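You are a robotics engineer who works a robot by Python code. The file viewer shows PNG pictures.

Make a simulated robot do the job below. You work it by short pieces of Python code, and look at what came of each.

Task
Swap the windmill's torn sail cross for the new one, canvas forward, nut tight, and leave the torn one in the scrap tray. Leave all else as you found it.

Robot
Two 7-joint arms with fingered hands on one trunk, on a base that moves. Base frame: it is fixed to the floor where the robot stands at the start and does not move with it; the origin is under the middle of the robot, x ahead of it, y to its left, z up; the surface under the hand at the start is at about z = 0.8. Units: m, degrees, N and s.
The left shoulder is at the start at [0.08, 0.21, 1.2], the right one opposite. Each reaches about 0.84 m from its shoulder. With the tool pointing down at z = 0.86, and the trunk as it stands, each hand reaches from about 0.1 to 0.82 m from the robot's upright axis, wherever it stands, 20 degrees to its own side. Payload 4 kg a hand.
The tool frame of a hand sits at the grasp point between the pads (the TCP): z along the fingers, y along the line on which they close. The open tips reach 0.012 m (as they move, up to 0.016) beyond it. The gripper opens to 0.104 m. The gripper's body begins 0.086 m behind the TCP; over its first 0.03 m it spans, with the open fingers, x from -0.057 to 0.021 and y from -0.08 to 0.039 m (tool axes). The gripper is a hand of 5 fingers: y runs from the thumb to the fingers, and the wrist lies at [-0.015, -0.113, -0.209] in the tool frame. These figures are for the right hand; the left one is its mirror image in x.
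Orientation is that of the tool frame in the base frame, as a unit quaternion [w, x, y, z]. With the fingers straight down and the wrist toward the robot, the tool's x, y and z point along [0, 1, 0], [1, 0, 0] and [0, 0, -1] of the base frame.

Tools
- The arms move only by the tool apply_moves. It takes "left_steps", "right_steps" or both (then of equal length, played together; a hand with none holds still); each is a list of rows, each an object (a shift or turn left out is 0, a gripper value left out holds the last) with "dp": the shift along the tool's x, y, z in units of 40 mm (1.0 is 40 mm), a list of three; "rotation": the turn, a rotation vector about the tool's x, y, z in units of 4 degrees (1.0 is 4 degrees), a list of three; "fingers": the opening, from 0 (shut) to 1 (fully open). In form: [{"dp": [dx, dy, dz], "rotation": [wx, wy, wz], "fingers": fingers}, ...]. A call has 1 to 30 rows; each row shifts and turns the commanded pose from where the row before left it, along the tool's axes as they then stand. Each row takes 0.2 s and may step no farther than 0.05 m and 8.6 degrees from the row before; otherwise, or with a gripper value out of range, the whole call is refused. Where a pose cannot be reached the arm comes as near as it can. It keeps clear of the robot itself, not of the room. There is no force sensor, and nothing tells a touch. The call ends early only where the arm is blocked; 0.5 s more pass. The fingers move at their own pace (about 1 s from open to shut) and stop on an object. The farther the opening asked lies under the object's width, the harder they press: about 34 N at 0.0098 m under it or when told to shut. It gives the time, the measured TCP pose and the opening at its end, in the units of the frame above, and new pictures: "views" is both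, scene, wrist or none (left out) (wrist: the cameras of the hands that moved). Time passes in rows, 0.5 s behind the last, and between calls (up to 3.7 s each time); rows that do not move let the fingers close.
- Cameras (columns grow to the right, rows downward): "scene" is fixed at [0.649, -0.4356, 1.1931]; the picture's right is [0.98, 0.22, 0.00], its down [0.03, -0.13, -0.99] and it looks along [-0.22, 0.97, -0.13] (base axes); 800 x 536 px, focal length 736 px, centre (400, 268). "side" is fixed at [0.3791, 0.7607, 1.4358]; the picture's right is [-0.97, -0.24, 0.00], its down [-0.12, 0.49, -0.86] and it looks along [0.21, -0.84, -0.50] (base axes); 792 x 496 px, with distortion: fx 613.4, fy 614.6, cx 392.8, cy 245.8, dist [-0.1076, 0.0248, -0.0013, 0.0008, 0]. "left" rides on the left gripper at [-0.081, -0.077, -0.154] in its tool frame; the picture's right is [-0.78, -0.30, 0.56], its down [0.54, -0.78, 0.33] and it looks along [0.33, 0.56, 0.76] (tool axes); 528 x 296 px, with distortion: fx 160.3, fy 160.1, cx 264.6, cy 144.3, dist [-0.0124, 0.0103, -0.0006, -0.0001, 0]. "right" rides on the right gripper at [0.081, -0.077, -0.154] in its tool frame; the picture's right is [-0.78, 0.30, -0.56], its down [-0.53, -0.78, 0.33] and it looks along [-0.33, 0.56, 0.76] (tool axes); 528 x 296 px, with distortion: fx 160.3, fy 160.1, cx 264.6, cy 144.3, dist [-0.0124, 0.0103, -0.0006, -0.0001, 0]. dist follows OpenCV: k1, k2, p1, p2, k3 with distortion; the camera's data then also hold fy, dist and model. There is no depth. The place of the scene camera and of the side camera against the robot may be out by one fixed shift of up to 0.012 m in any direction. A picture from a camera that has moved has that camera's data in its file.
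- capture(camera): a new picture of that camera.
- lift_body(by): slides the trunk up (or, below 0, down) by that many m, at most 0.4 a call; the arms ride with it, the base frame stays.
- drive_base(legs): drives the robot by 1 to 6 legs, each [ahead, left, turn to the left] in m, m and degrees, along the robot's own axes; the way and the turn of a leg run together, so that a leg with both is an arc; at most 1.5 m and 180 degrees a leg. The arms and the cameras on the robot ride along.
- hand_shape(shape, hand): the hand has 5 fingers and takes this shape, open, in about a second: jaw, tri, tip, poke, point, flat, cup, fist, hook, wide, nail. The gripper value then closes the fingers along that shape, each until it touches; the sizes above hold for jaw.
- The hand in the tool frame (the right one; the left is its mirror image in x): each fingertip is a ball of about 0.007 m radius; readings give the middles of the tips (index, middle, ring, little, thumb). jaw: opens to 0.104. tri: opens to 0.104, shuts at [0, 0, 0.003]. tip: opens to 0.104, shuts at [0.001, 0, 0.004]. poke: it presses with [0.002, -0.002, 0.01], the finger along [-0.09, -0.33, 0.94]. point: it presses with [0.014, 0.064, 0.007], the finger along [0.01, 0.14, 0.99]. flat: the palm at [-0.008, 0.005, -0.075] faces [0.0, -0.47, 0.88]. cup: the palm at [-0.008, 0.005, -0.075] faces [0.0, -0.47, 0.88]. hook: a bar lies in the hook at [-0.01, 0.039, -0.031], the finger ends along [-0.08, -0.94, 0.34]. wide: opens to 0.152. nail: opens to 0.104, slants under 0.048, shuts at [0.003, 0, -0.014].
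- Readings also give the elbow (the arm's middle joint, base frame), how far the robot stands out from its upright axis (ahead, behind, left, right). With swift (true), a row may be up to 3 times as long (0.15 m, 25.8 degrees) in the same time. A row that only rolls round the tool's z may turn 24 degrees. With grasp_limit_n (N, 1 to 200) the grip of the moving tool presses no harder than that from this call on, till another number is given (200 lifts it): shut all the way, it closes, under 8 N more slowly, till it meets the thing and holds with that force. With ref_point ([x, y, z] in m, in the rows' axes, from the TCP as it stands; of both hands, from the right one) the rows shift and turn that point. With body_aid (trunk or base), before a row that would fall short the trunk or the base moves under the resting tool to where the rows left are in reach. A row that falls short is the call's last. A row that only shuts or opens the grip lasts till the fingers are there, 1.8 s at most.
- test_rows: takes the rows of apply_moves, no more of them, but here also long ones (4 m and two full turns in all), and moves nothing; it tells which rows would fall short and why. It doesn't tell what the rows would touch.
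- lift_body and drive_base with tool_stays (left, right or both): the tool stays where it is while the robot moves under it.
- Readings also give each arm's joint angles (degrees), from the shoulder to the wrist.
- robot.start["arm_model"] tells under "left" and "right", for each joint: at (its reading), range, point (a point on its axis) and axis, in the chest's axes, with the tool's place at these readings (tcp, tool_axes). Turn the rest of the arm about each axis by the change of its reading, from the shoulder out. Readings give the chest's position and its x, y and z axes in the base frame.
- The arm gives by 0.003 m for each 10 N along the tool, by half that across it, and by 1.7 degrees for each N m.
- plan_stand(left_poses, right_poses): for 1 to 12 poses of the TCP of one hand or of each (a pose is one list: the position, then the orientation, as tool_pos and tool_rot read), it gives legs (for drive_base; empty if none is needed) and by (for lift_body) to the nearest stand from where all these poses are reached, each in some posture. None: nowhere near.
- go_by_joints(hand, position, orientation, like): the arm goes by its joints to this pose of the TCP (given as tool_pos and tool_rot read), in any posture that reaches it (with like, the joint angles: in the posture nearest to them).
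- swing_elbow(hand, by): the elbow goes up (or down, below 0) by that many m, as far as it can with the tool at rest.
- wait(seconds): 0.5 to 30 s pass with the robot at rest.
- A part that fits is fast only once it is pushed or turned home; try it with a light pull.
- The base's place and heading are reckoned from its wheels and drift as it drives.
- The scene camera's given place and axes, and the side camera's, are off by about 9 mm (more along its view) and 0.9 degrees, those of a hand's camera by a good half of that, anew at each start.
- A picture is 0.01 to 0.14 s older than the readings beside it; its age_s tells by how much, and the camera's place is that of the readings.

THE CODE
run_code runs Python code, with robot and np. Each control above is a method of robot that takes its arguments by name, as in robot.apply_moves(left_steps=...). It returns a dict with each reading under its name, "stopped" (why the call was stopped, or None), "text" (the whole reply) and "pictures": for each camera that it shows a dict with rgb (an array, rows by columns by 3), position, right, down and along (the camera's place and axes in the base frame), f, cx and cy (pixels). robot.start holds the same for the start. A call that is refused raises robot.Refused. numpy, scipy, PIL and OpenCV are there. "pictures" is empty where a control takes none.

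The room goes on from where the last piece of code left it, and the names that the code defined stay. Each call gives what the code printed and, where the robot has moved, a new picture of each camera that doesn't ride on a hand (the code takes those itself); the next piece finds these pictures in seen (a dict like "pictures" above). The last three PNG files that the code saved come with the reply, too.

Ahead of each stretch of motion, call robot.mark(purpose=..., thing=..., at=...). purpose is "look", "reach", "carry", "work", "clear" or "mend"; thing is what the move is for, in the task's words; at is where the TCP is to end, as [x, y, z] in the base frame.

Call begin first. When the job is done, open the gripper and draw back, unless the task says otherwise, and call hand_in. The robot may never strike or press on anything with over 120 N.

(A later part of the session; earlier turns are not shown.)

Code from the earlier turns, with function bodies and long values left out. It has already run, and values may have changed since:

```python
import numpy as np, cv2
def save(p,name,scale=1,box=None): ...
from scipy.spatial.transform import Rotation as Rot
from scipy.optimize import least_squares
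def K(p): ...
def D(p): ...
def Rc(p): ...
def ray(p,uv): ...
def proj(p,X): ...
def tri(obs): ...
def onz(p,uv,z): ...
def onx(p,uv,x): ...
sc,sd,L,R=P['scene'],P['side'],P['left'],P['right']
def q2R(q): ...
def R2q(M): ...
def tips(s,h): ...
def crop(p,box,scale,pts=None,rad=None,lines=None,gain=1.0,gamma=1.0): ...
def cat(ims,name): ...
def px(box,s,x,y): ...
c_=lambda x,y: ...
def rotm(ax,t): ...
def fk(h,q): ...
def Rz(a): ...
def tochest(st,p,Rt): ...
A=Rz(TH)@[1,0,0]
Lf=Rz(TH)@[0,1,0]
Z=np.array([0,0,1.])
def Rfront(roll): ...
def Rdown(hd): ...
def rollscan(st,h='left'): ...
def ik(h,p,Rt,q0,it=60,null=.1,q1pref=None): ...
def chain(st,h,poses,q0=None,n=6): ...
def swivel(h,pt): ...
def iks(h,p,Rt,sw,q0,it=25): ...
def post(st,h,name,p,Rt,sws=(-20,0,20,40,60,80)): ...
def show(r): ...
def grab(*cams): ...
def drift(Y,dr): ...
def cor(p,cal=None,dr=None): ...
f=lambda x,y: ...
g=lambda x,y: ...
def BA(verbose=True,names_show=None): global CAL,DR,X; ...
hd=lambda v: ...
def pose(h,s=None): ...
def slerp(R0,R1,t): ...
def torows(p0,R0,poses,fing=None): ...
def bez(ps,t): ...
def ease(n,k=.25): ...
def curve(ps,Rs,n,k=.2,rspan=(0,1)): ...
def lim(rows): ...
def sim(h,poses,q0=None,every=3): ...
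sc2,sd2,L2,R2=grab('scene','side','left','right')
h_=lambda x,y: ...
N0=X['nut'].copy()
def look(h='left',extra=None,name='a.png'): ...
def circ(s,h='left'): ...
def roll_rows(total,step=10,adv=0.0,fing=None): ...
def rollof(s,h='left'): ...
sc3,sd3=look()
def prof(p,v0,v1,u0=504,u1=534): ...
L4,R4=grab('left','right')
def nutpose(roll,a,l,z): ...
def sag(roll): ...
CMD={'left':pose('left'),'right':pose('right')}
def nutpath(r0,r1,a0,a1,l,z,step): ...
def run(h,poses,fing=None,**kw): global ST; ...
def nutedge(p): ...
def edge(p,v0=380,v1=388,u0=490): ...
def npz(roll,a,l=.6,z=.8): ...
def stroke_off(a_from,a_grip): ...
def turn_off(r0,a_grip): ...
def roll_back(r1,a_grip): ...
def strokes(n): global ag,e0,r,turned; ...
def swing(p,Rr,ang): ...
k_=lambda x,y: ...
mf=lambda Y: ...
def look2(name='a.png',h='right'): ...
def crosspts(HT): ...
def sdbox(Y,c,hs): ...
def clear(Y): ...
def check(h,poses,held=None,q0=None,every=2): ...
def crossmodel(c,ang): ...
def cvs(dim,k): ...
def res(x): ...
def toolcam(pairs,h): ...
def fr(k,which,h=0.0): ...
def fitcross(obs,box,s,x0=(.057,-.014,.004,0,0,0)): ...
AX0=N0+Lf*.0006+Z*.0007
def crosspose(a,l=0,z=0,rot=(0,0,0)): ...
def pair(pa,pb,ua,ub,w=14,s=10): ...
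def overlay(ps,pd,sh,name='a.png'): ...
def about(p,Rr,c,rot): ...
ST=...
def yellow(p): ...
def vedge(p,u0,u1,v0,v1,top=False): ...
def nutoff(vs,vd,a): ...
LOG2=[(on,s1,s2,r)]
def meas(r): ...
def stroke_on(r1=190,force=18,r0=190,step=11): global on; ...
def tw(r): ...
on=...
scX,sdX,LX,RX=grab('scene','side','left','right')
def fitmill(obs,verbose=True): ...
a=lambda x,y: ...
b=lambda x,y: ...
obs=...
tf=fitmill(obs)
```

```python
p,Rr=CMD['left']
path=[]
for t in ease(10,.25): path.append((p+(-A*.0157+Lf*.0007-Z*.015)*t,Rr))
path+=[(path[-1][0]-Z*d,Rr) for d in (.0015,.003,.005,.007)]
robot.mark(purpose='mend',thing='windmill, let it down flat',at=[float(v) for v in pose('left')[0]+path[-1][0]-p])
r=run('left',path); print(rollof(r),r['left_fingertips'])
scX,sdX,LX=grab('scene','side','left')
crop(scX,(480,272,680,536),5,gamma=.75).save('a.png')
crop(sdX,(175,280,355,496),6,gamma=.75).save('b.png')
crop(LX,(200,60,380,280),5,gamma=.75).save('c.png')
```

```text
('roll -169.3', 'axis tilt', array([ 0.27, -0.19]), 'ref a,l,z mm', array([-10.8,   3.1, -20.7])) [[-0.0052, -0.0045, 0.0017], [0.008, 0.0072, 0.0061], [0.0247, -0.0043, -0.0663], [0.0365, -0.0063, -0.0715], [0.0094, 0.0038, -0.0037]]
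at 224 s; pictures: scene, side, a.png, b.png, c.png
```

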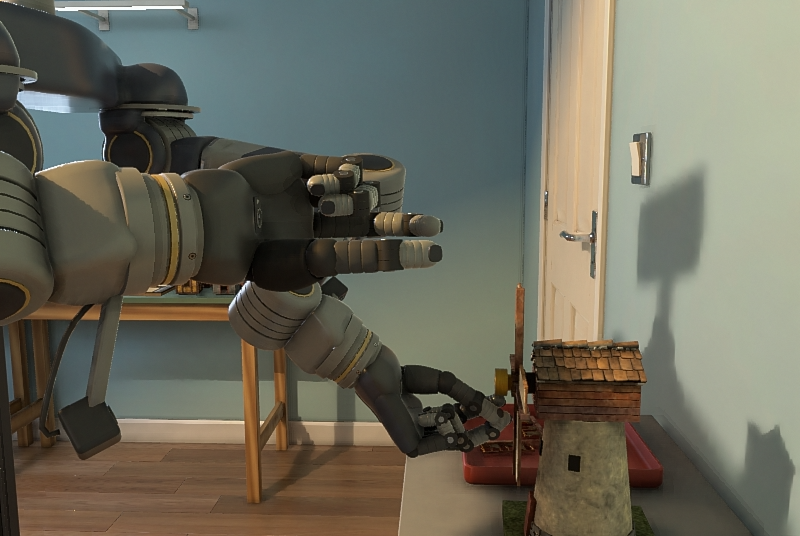

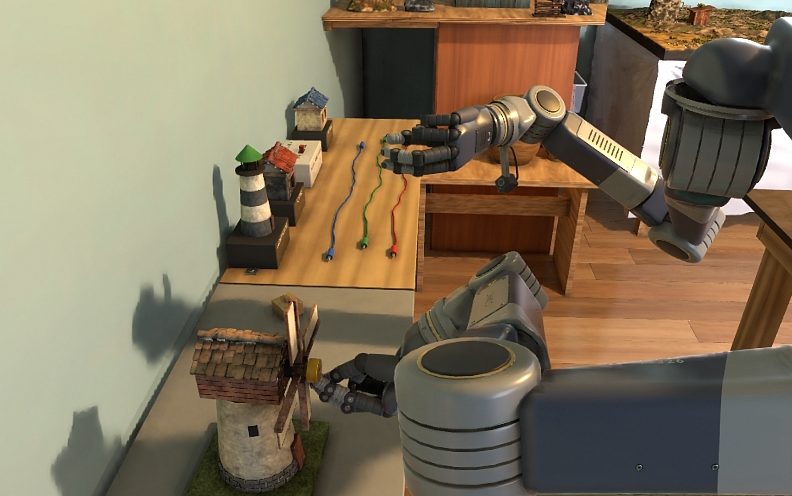

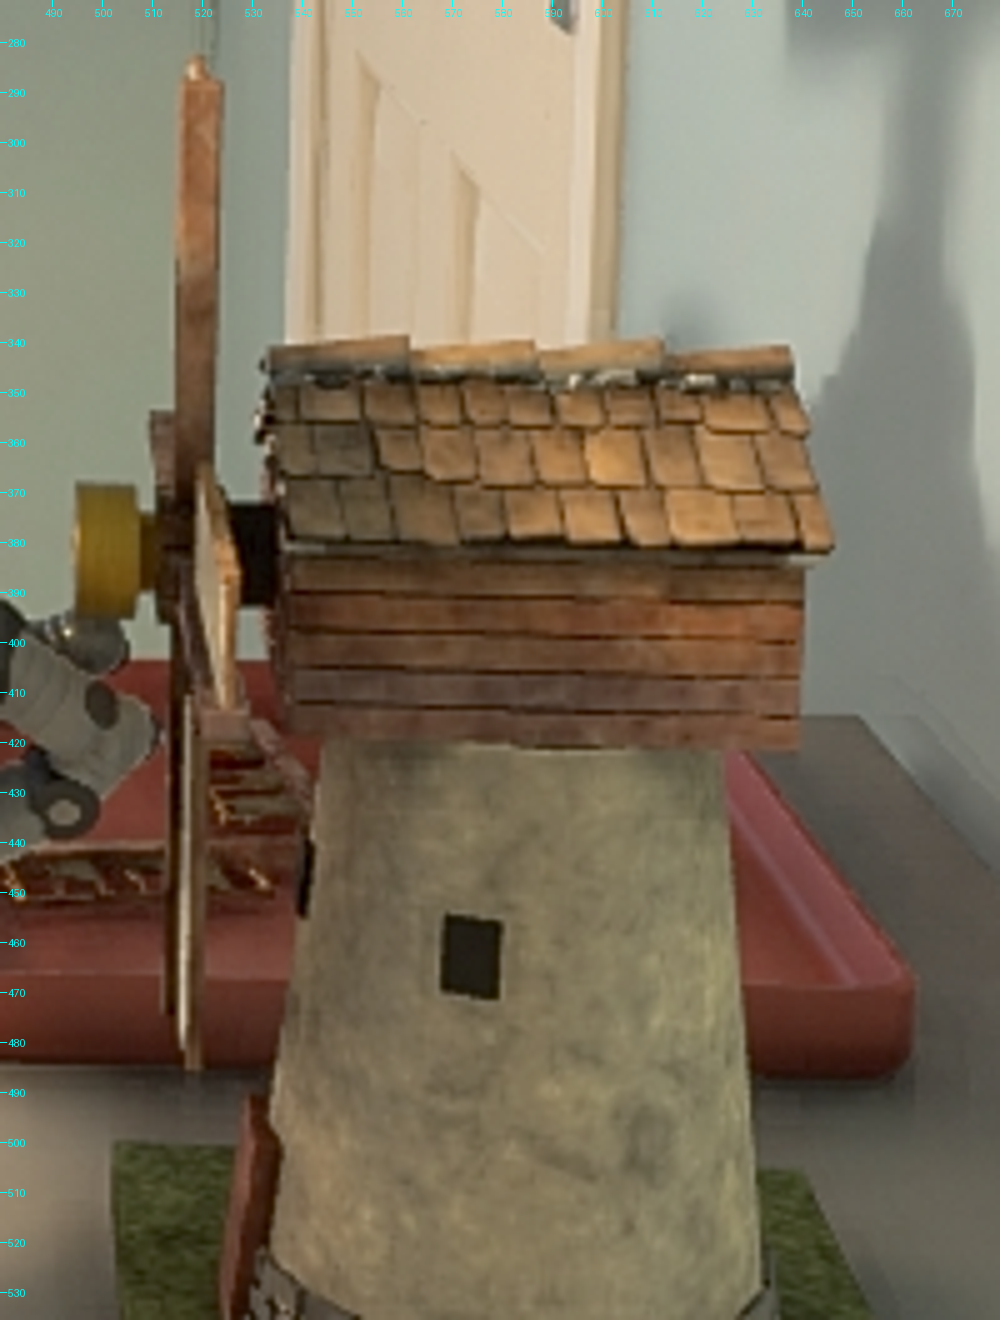

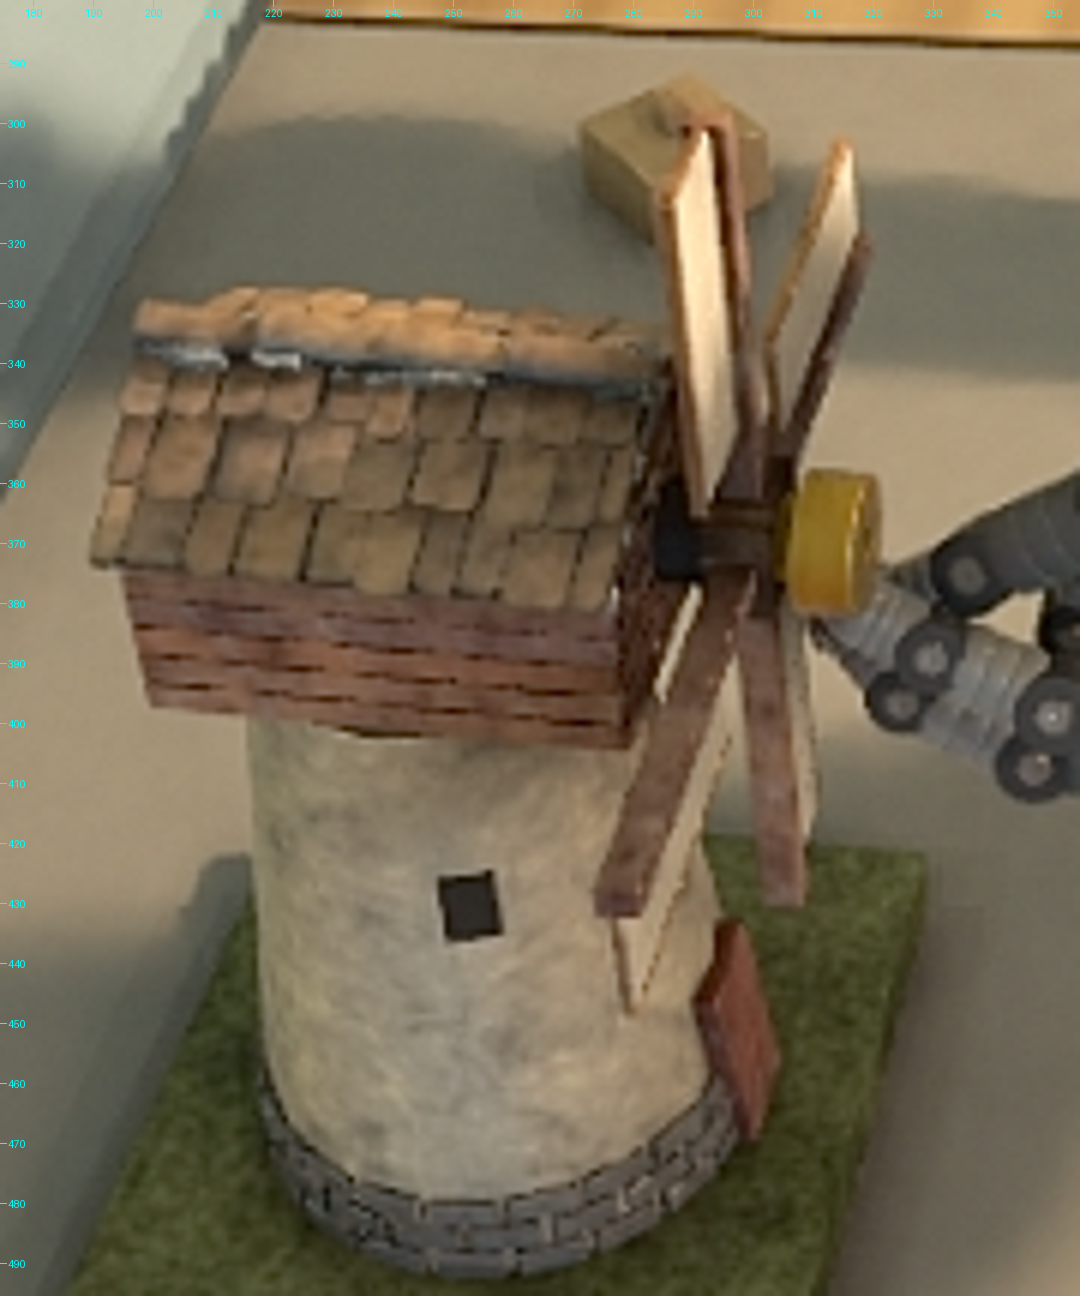

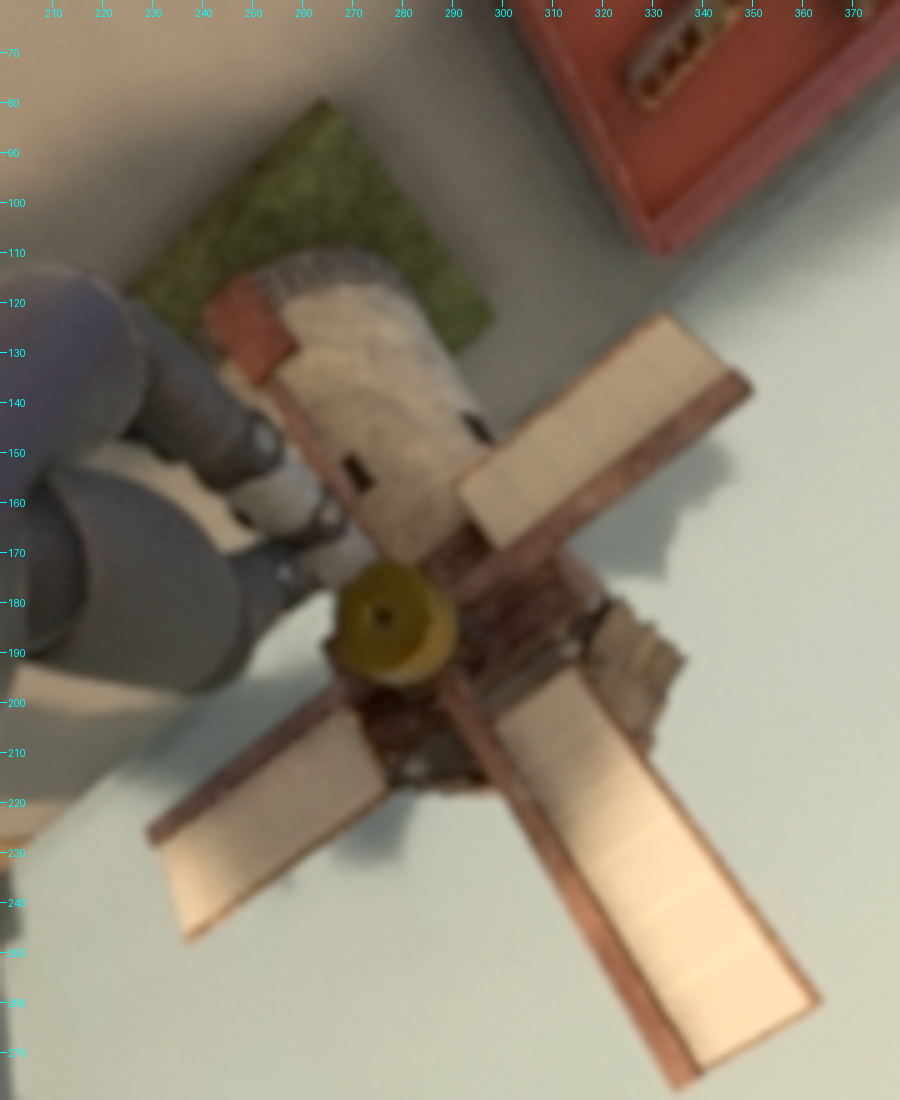

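```python
a=lambda x,y:(scX,px((480,272),5,x,y)); b=lambda x,y:(sdX,px((175,280),6,x,y)); c=lambda x,y:(LX,px((200,60),5,x,y))
obs=[('nut',a(75,550)),('top',a(201,82)),('tlat',a(196,58)),('rtip',a(224,722)),('blat',a(191,1068)),('ridgeB',a(790,347)),('eaveRB',a(833,545)),('eaveRF',a(286,540)),('gFL',a(113,1141)),
('nut',b(864,541)),('top',b(708,122)),('ltip',b(618,906)),('btip',b(783,903)),('rlat',b(843,143)),('llat',b(633,1012)),('ridgeB',b(137,305)),('eaveLB',b(92,562)),('gFR',b(924,855)),('nut',c(382,617))]
tf=fitmill(obs)
NN=tf(AX0); A2=(tf(AX0+A)-NN); print('nut face',mf(NN),NN.round(4),'axis',A2.round(4),hd(A2))
print('direct',mf(tri([(cor(p_),uv) for n_,(p_,uv) in obs if n_=='nut'])[0]))
print([mf(t) for t in tips(ST,'left')[[0,1,4]]])
```

```text
base shift a,l,z mm [-14.    7.1   0.3] rot about a,l,z deg [ 0.49 -0.08 -2.51] rms 0.45
nut face [-14.2  10.    0.9] [0.5765 0.2713 0.975 ] axis [0.9915 0.1304 0.0012] 7.492742872788466
direct [-14.4   9.4   0.9]
[array([-12.1,   7.5, -17.3]), array([ -7.7,  -3.3, -31.3]), array([-17.5,  -5.4, -28.2])]
at 224 s; pictures: none, as the robot has not moved
```

```python
OLD=(N0.copy(),A.copy(),Lf.copy())
p,Rr=pose('left'); Rr=CMD['left'][1]; CMD['left']=(p,Rr)
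robot.mark(purpose='mend',thing='nut, grip anew',at=[float(v) for v in NN])
r=run('left',[(p-Z*dz-A*da,Rr) for dz,da in ((.003,0),(.006,.002),(.008,.008),(.008,.017),(.007,.026))]); print(r['left_fingertips'],rollof(r))
N0=OLD[0]+(OLD[1]*-14.15+OLD[2]*9.0+Z*.1)/1000; TH=7.5; A=Rz(TH)@[1,0,0]; Lf=Rz(TH)@[0,1,0]; AX0=N0+Lf*.0006+Z*.0007
r=run('left',[CMD['left']],[.42]); print(r['left_fingertips'],rollof(r))
p,Rr=CMD['left']; q=npz(135,-18)
r=run('left',curve([p,q[0]],[Rr,q[1]],9)); print(r['left_fingertips'],rollof(r))
s1,s2=look(); scY,sdY=s1,s2
LY,=grab('left'); crop(cor(LY),(230,130,320,220),9,np.vstack([tips(r,'left')[[0,1,4]],AX0]),gamma=.7).save('b.png')
cat([crop(s1,(484,358,529,403),14,gamma=.7),crop(sc2,(500,362,545,407),14,gamma=.7)],'c.png')
```

```text
[[-0.0042, -0.0116, -0.0018], [0.0071, 0.008, 0.0061], [0.0247, -0.0043, -0.0663], [0.0365, -0.0063, -0.0715], [0.0085, 0.0052, -0.0031]] ('roll -169.2', 'axis tilt', array([ 0.21, -0.13]), 'ref a,l,z mm', array([-37.7,   3.3, -27.4]))
[[-0.0082, 0.0292, 0.0051], [0.008, 0.0293, 0.004], [0.0253, -0.0066, -0.0558], [0.0373, -0.008, -0.0623], [0.0006, -0.0301, 0.0035]] ('roll -169.3', 'axis tilt', array([ 2.54, -0.21]), 'ref a,l,z mm', array([-23.3,  -6.6, -27.5]))
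[[-0.0082, 0.0292, 0.0051], [0.008, 0.0293, 0.004], [0.0253, -0.0066, -0.0558], [0.0373, -0.008, -0.0623], [0.0006, -0.0301, 0.0035]] ('roll 135.9', 'axis tilt', array([-0.09, -0.03]), 'ref a,l,z mm', array([-16.7,  -2. ,  -0.4]))
at 229 s; pictures: scene, side, a.png, b.png, c.png
```

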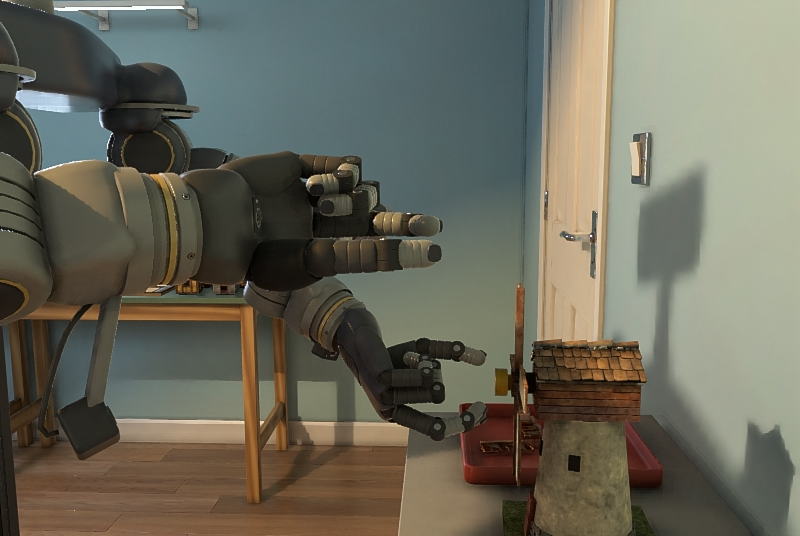

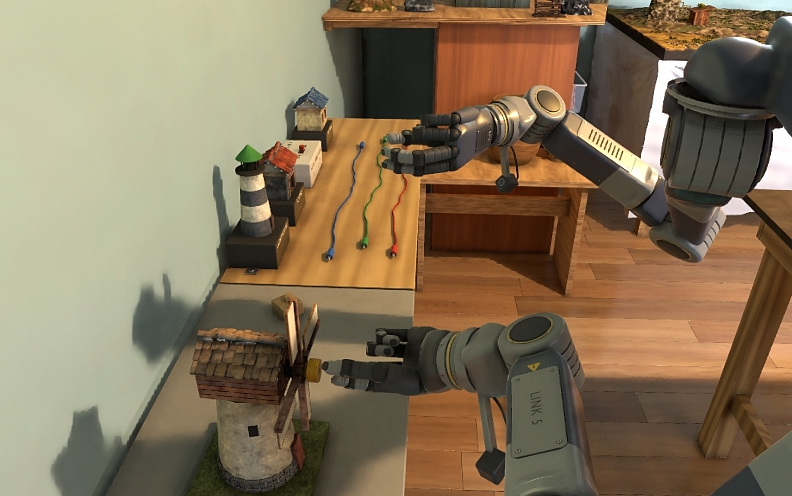

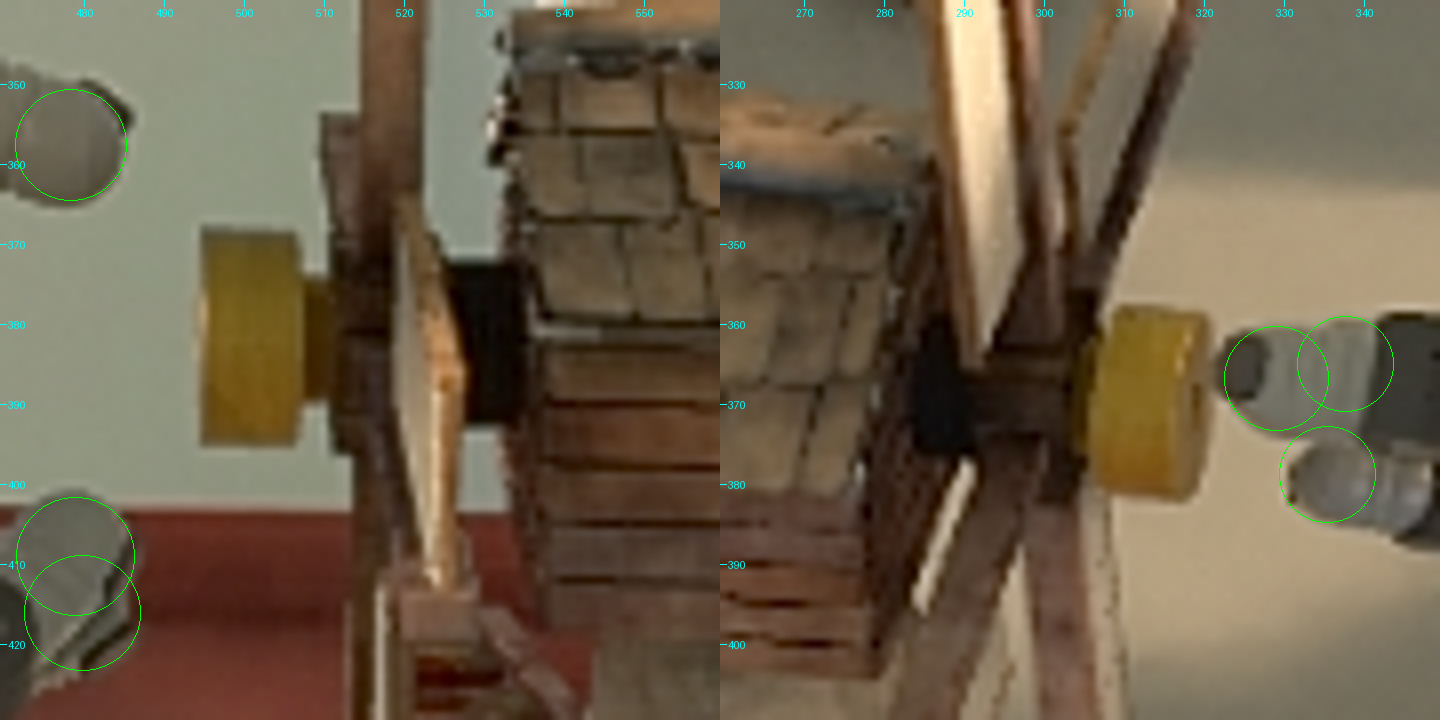

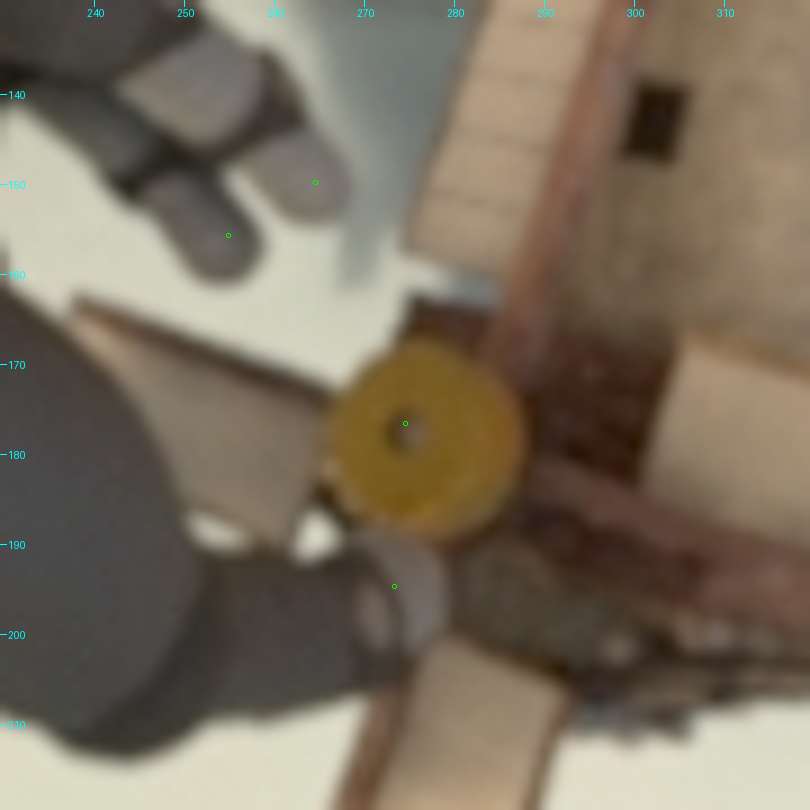

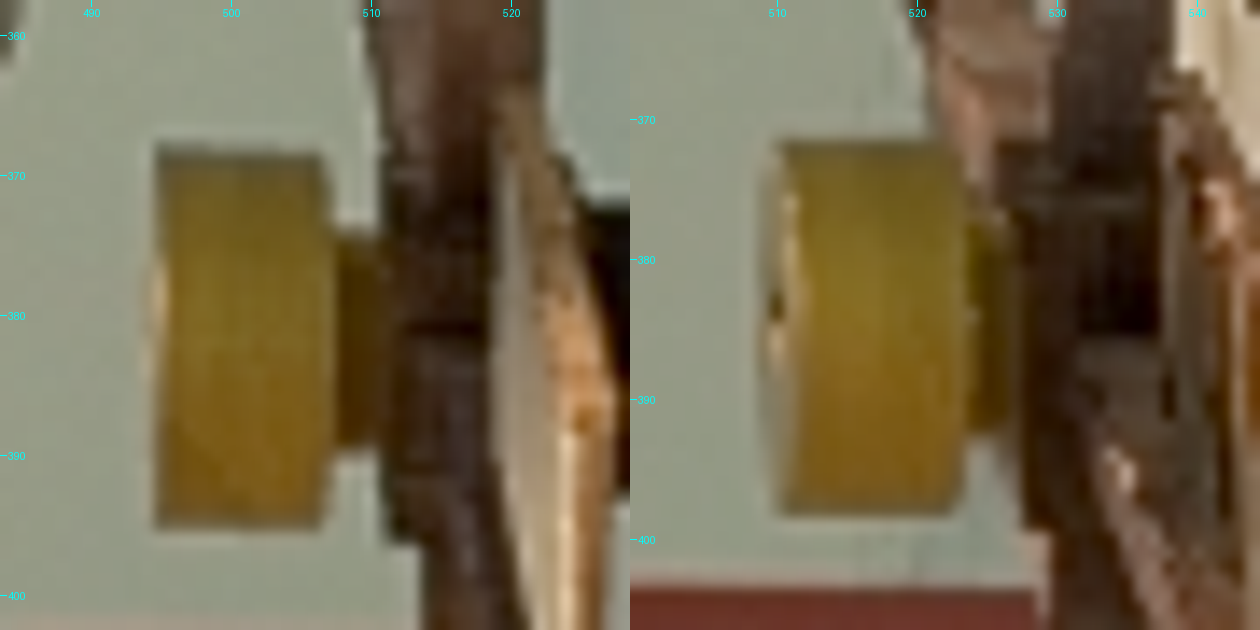

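```python
CMD['left']=(CMD['left'][0]+(A*1.0+Lf*-2.3+Z*-1.3)/1000,CMD['left'][1])
p,Rr=CMD['left']; q=npz(135,5.0)
robot.mark(purpose='reach',thing='nut',at=[float(v) for v in q[0]])
r=run('left',[(p+(q[0]-p)*[1,1,1]-A*((q[0]-p)@A)*(1-t),q[1]) for t in (.2,.55,.85,1)]); print(rollof(r))
def look3(name='a.png'):
    s1,s2=grab('scene','side'); Tt=tips(ST,'left')[[0,1,4]]
    cat([crop(cor(s1),(460,340,550,430),8,Tt,.007,gamma=.75),crop(cor(s2),(270,325,360,415),8,Tt,.007,gamma=.75)],name); return s1,s2
s1,s2=look3(); LY,=grab('left')
cat([crop(LY,(235,135,305,205),10,gamma=.7),crop(L4,(235,135,305,205),10,gamma=.7)],'b.png')
```

```text
('roll 136.0', 'axis tilt', array([ 0.17, -0.01]), 'ref a,l,z mm', array([3.4, 1.2, 1.5]))
at 231 s; pictures: scene, side, a.png, b.png
```

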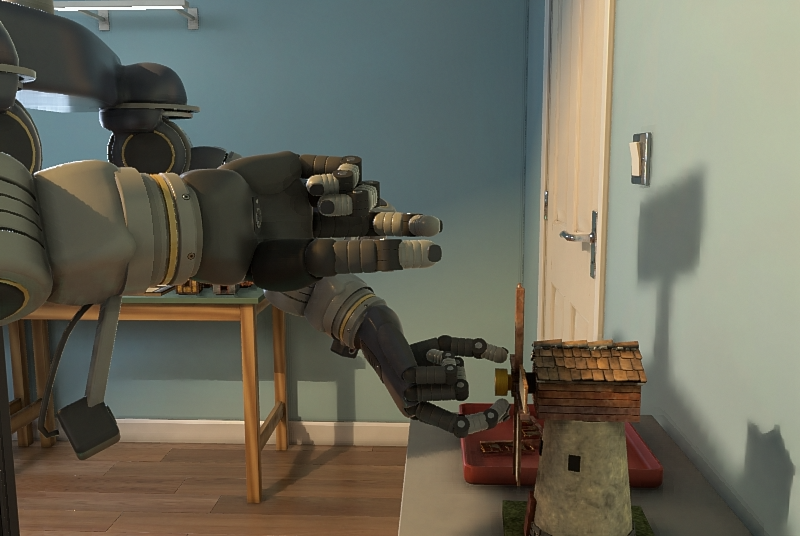

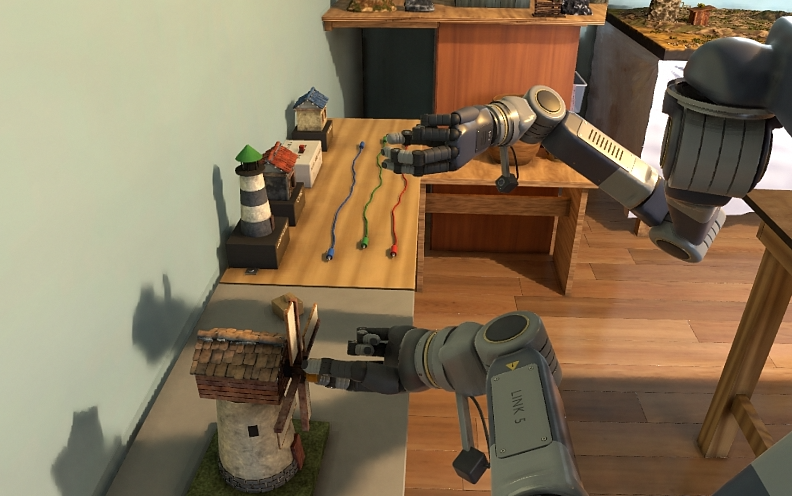

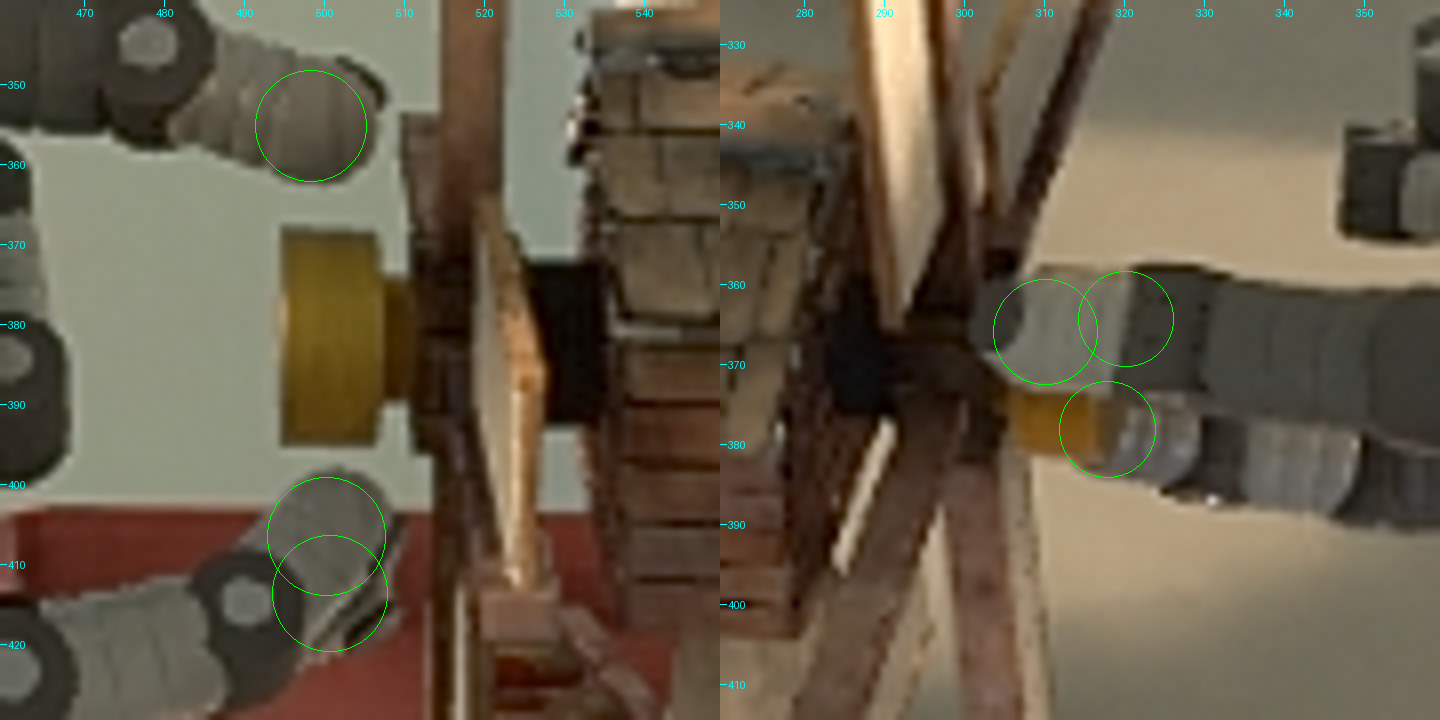

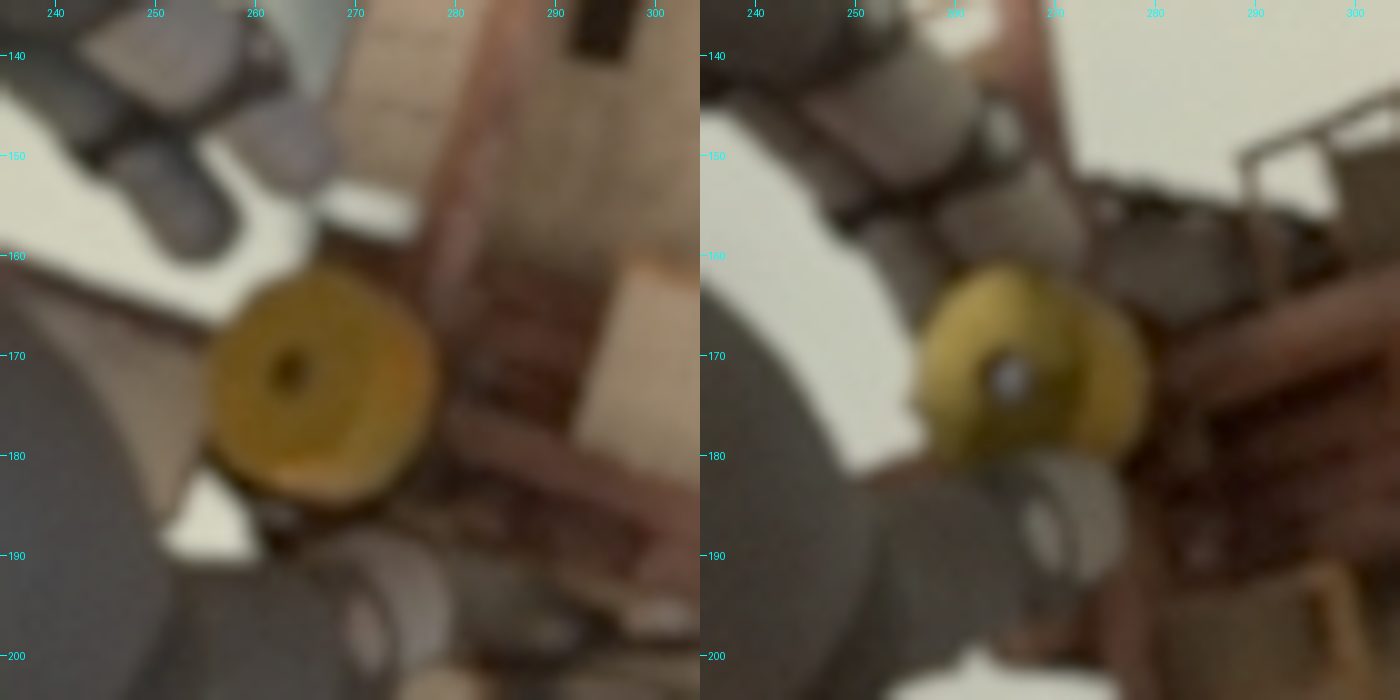

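```python
p,Rr=CMD['left']; q=(p+Rr@[-.0006,.0006,.0004],Rr)
ref_sc,=grab('scene')
def millshift(p_):
    g=lambda im:cv2.cvtColor(im['rgb'],cv2.COLOR_RGB2GRAY).astype(np.float32)
    M=cv2.matchTemplate(g(p_)[330:425,530:655],g(ref_sc)[345:410,545:640],cv2.TM_CCOEFF_NORMED); _,_,_,(x,y)=cv2.minMaxLoc(M)
    sub=lambda a,b,c:(a-c)/(2*(a-2*b+c))
    try: return np.array([x-15+sub(*M[y,x-1:x+2]),y-15+sub(*M[y-1:y+2,x])]).round(2)
    except Exception: return np.array([99.,99.])
robot.mark(purpose='work',thing='make sure the nut is tight',at=[float(v) for v in q[0]])
r=run('left',[q,q],[None,.15],grasp_limit_n=20)
r=run('left',[q])
s1,Lz=grab('scene','left'); TL=[Lz]
print('grip',r['left_gripper_width'],'twist',tw(r),r['left_fingertips'][:2],r['left_fingertips'][4],circ(r)[0],'mill',millshift(s1),rollof(r))
CREF=np.array([0,-.002,.003])
def nudge(deg):
    p,Rr=CMD['left']; r=run('left',[about(p,Rr,CREF,[0,0,deg*t]) for t in (.5,1)])
    s1,Lz=grab('scene','left'); TL.append(Lz); ms=millshift(s1)
    print('twist',tw(r),'w',r['left_gripper_width'],r['left_fingertips'][:2],r['left_fingertips'][4],circ(r)[0],'mill',ms,rollof(r)); return r,ms
if np.abs(millshift(s1)).max()<1:
    for k in range(2):
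        r,ms=nudge(7)
        if np.abs(ms).max()>.8 or abs(tw(r))>7: break
s1,s2=look3()
cat([crop(x_,(240,145,290,200),10,gamma=.6) for x_ in TL],'b.png')
```

```text
grip 0.0192 twist 1.9 [[-0.0092, 0.0157, 0.0045], [0.009, 0.0147, 0.0035]] [0.001, -0.0181, 0.0031] [-0.0009 -0.0002  0.018 ] mill [-0.01 -0.  ] ('roll 135.9', 'axis tilt', array([0.21, 0.09]), 'ref a,l,z mm', array([5.5, 2.1, 3.1]))
twist -0.7 w 0.0201 [[-0.0092, 0.0157, 0.0045], [0.009, 0.0147, 0.0035]] [-0.0005, -0.0185, 0.0022] [-0.001  -0.0004  0.0181] mill [-0. -0.] ('roll 142.5', 'axis tilt', array([0.01, 0.18]), 'ref a,l,z mm', array([5.5, 1.9, 3.5]))
twist -4.2 w 0.0198 [[-0.0092, 0.0157, 0.0045], [0.0088, 0.0143, 0.0027]] [-0.0026, -0.0179, 0.0024] [-0.0014 -0.0002  0.0177] mill [ 0. -0.] ('roll 149.7', 'axis tilt', array([-0.39,  0.16]), 'ref a,l,z mm', array([5.3, 0.5, 2.7]))
at 234 s; pictures: scene, side, a.png, b.png
```

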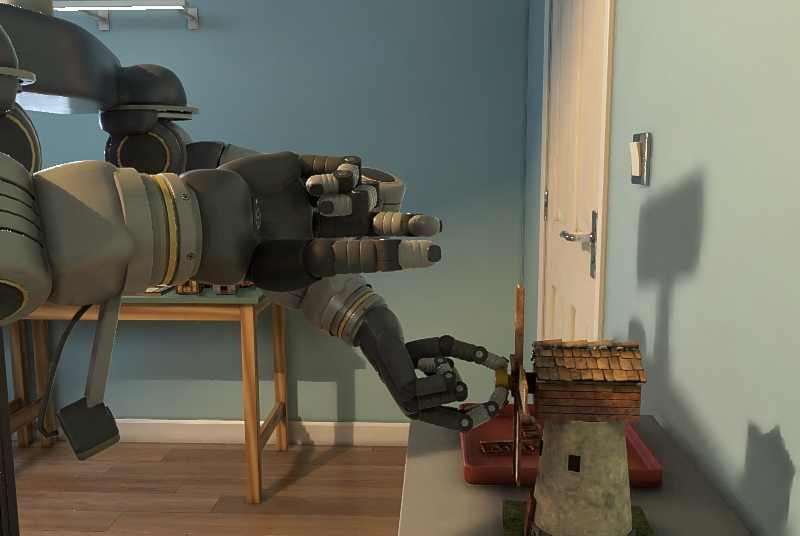

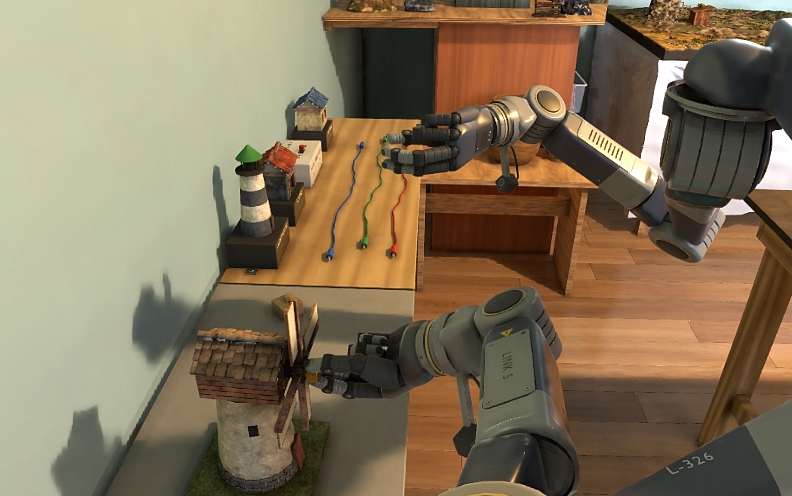

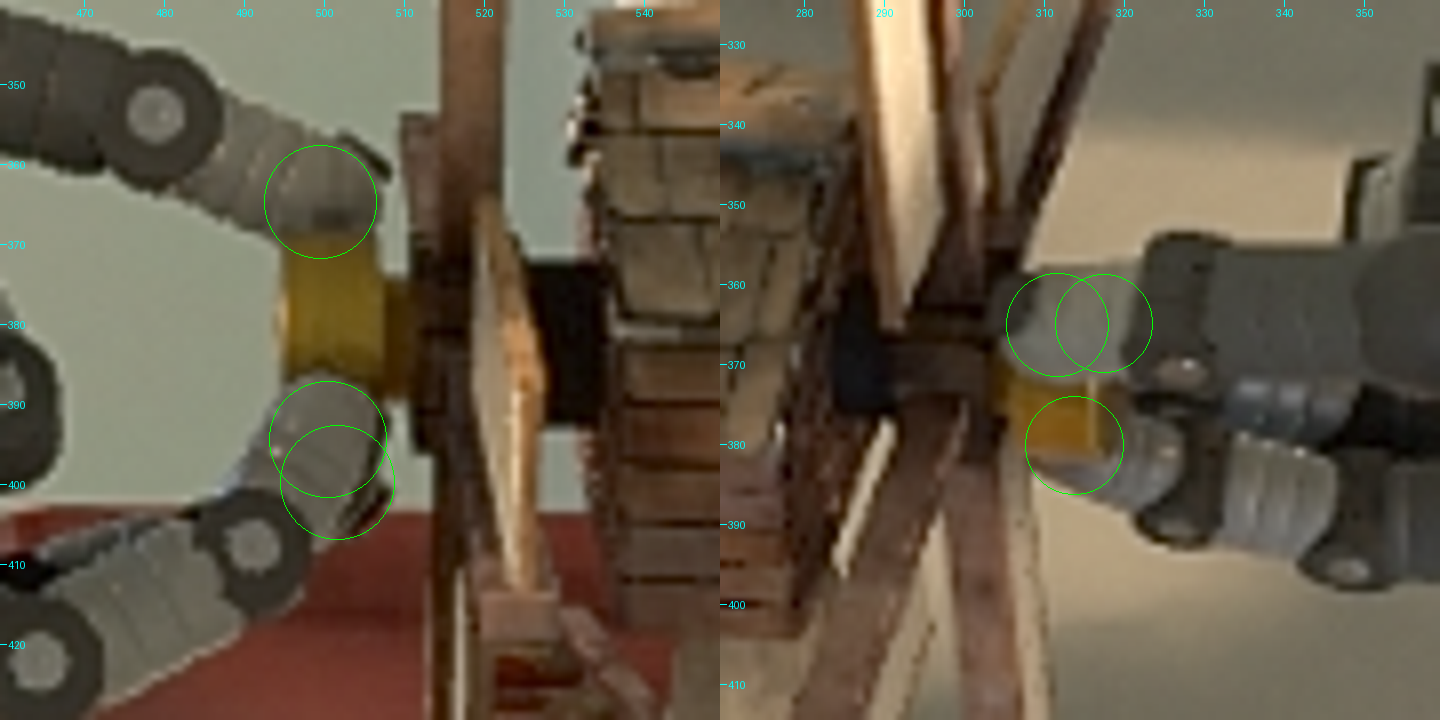

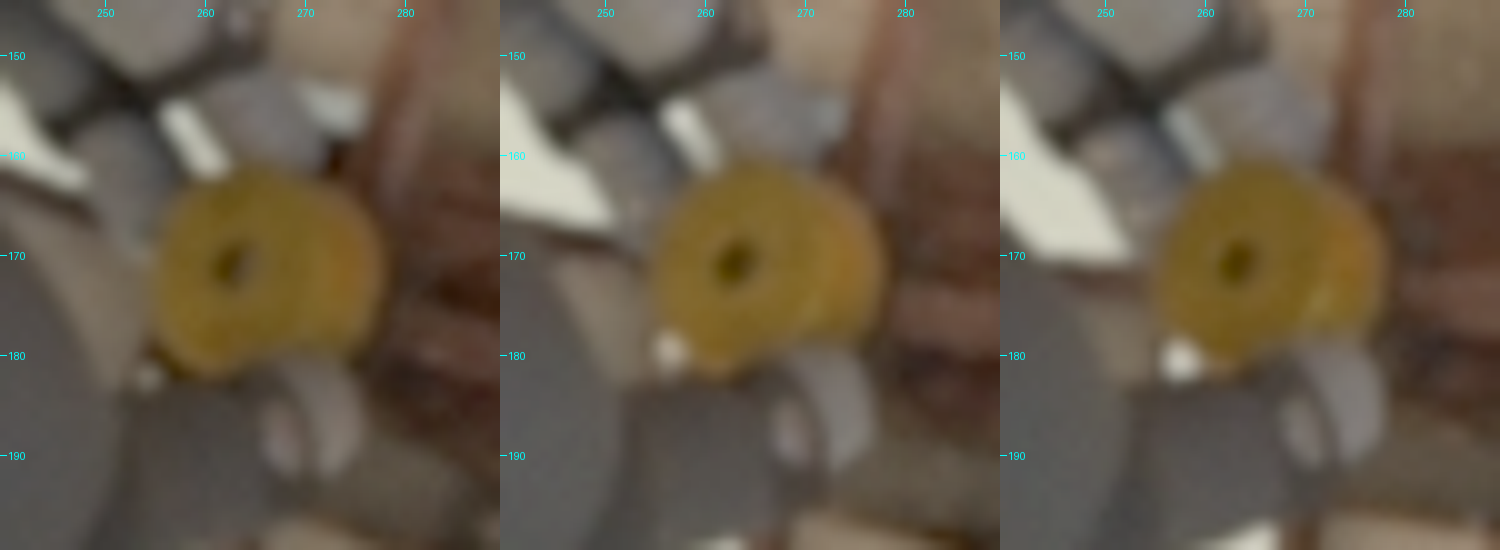

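```python
for k in range(2):
    r,ms=nudge(6)
    t=r['left_fingertips']
    if np.abs(ms).max()>.6 or abs(tw(r))>8.5 or t[4][2]<.0008: break
s1,s2=look3()
cat([crop(x_,(245,145,285,200),8,gamma=.6) for x_ in TL],'b.png')
```

```text
twist -4.4 w 0.0198 [[-0.0092, 0.0157, 0.0045], [0.009, 0.0142, 0.0023]] [-0.0026, -0.0179, 0.0024] [-0.0013 -0.0002  0.0177] mill [-0. -0.] ('roll 155.4', 'axis tilt', array([-0.21,  0.05]), 'ref a,l,z mm', array([5.3, 0.7, 2.7]))
twist -4.4 w 0.02 [[-0.0092, 0.0157, 0.0045], [0.009, 0.0142, 0.0023]] [-0.0026, -0.0179, 0.0024] [-0.0013 -0.0002  0.0177] mill [-0. -0.] ('roll 161.0', 'axis tilt', array([-0.18,  0.34]), 'ref a,l,z mm', array([5. , 1.8, 3.8]))
at 236 s; pictures: scene, side, a.png, b.png
```

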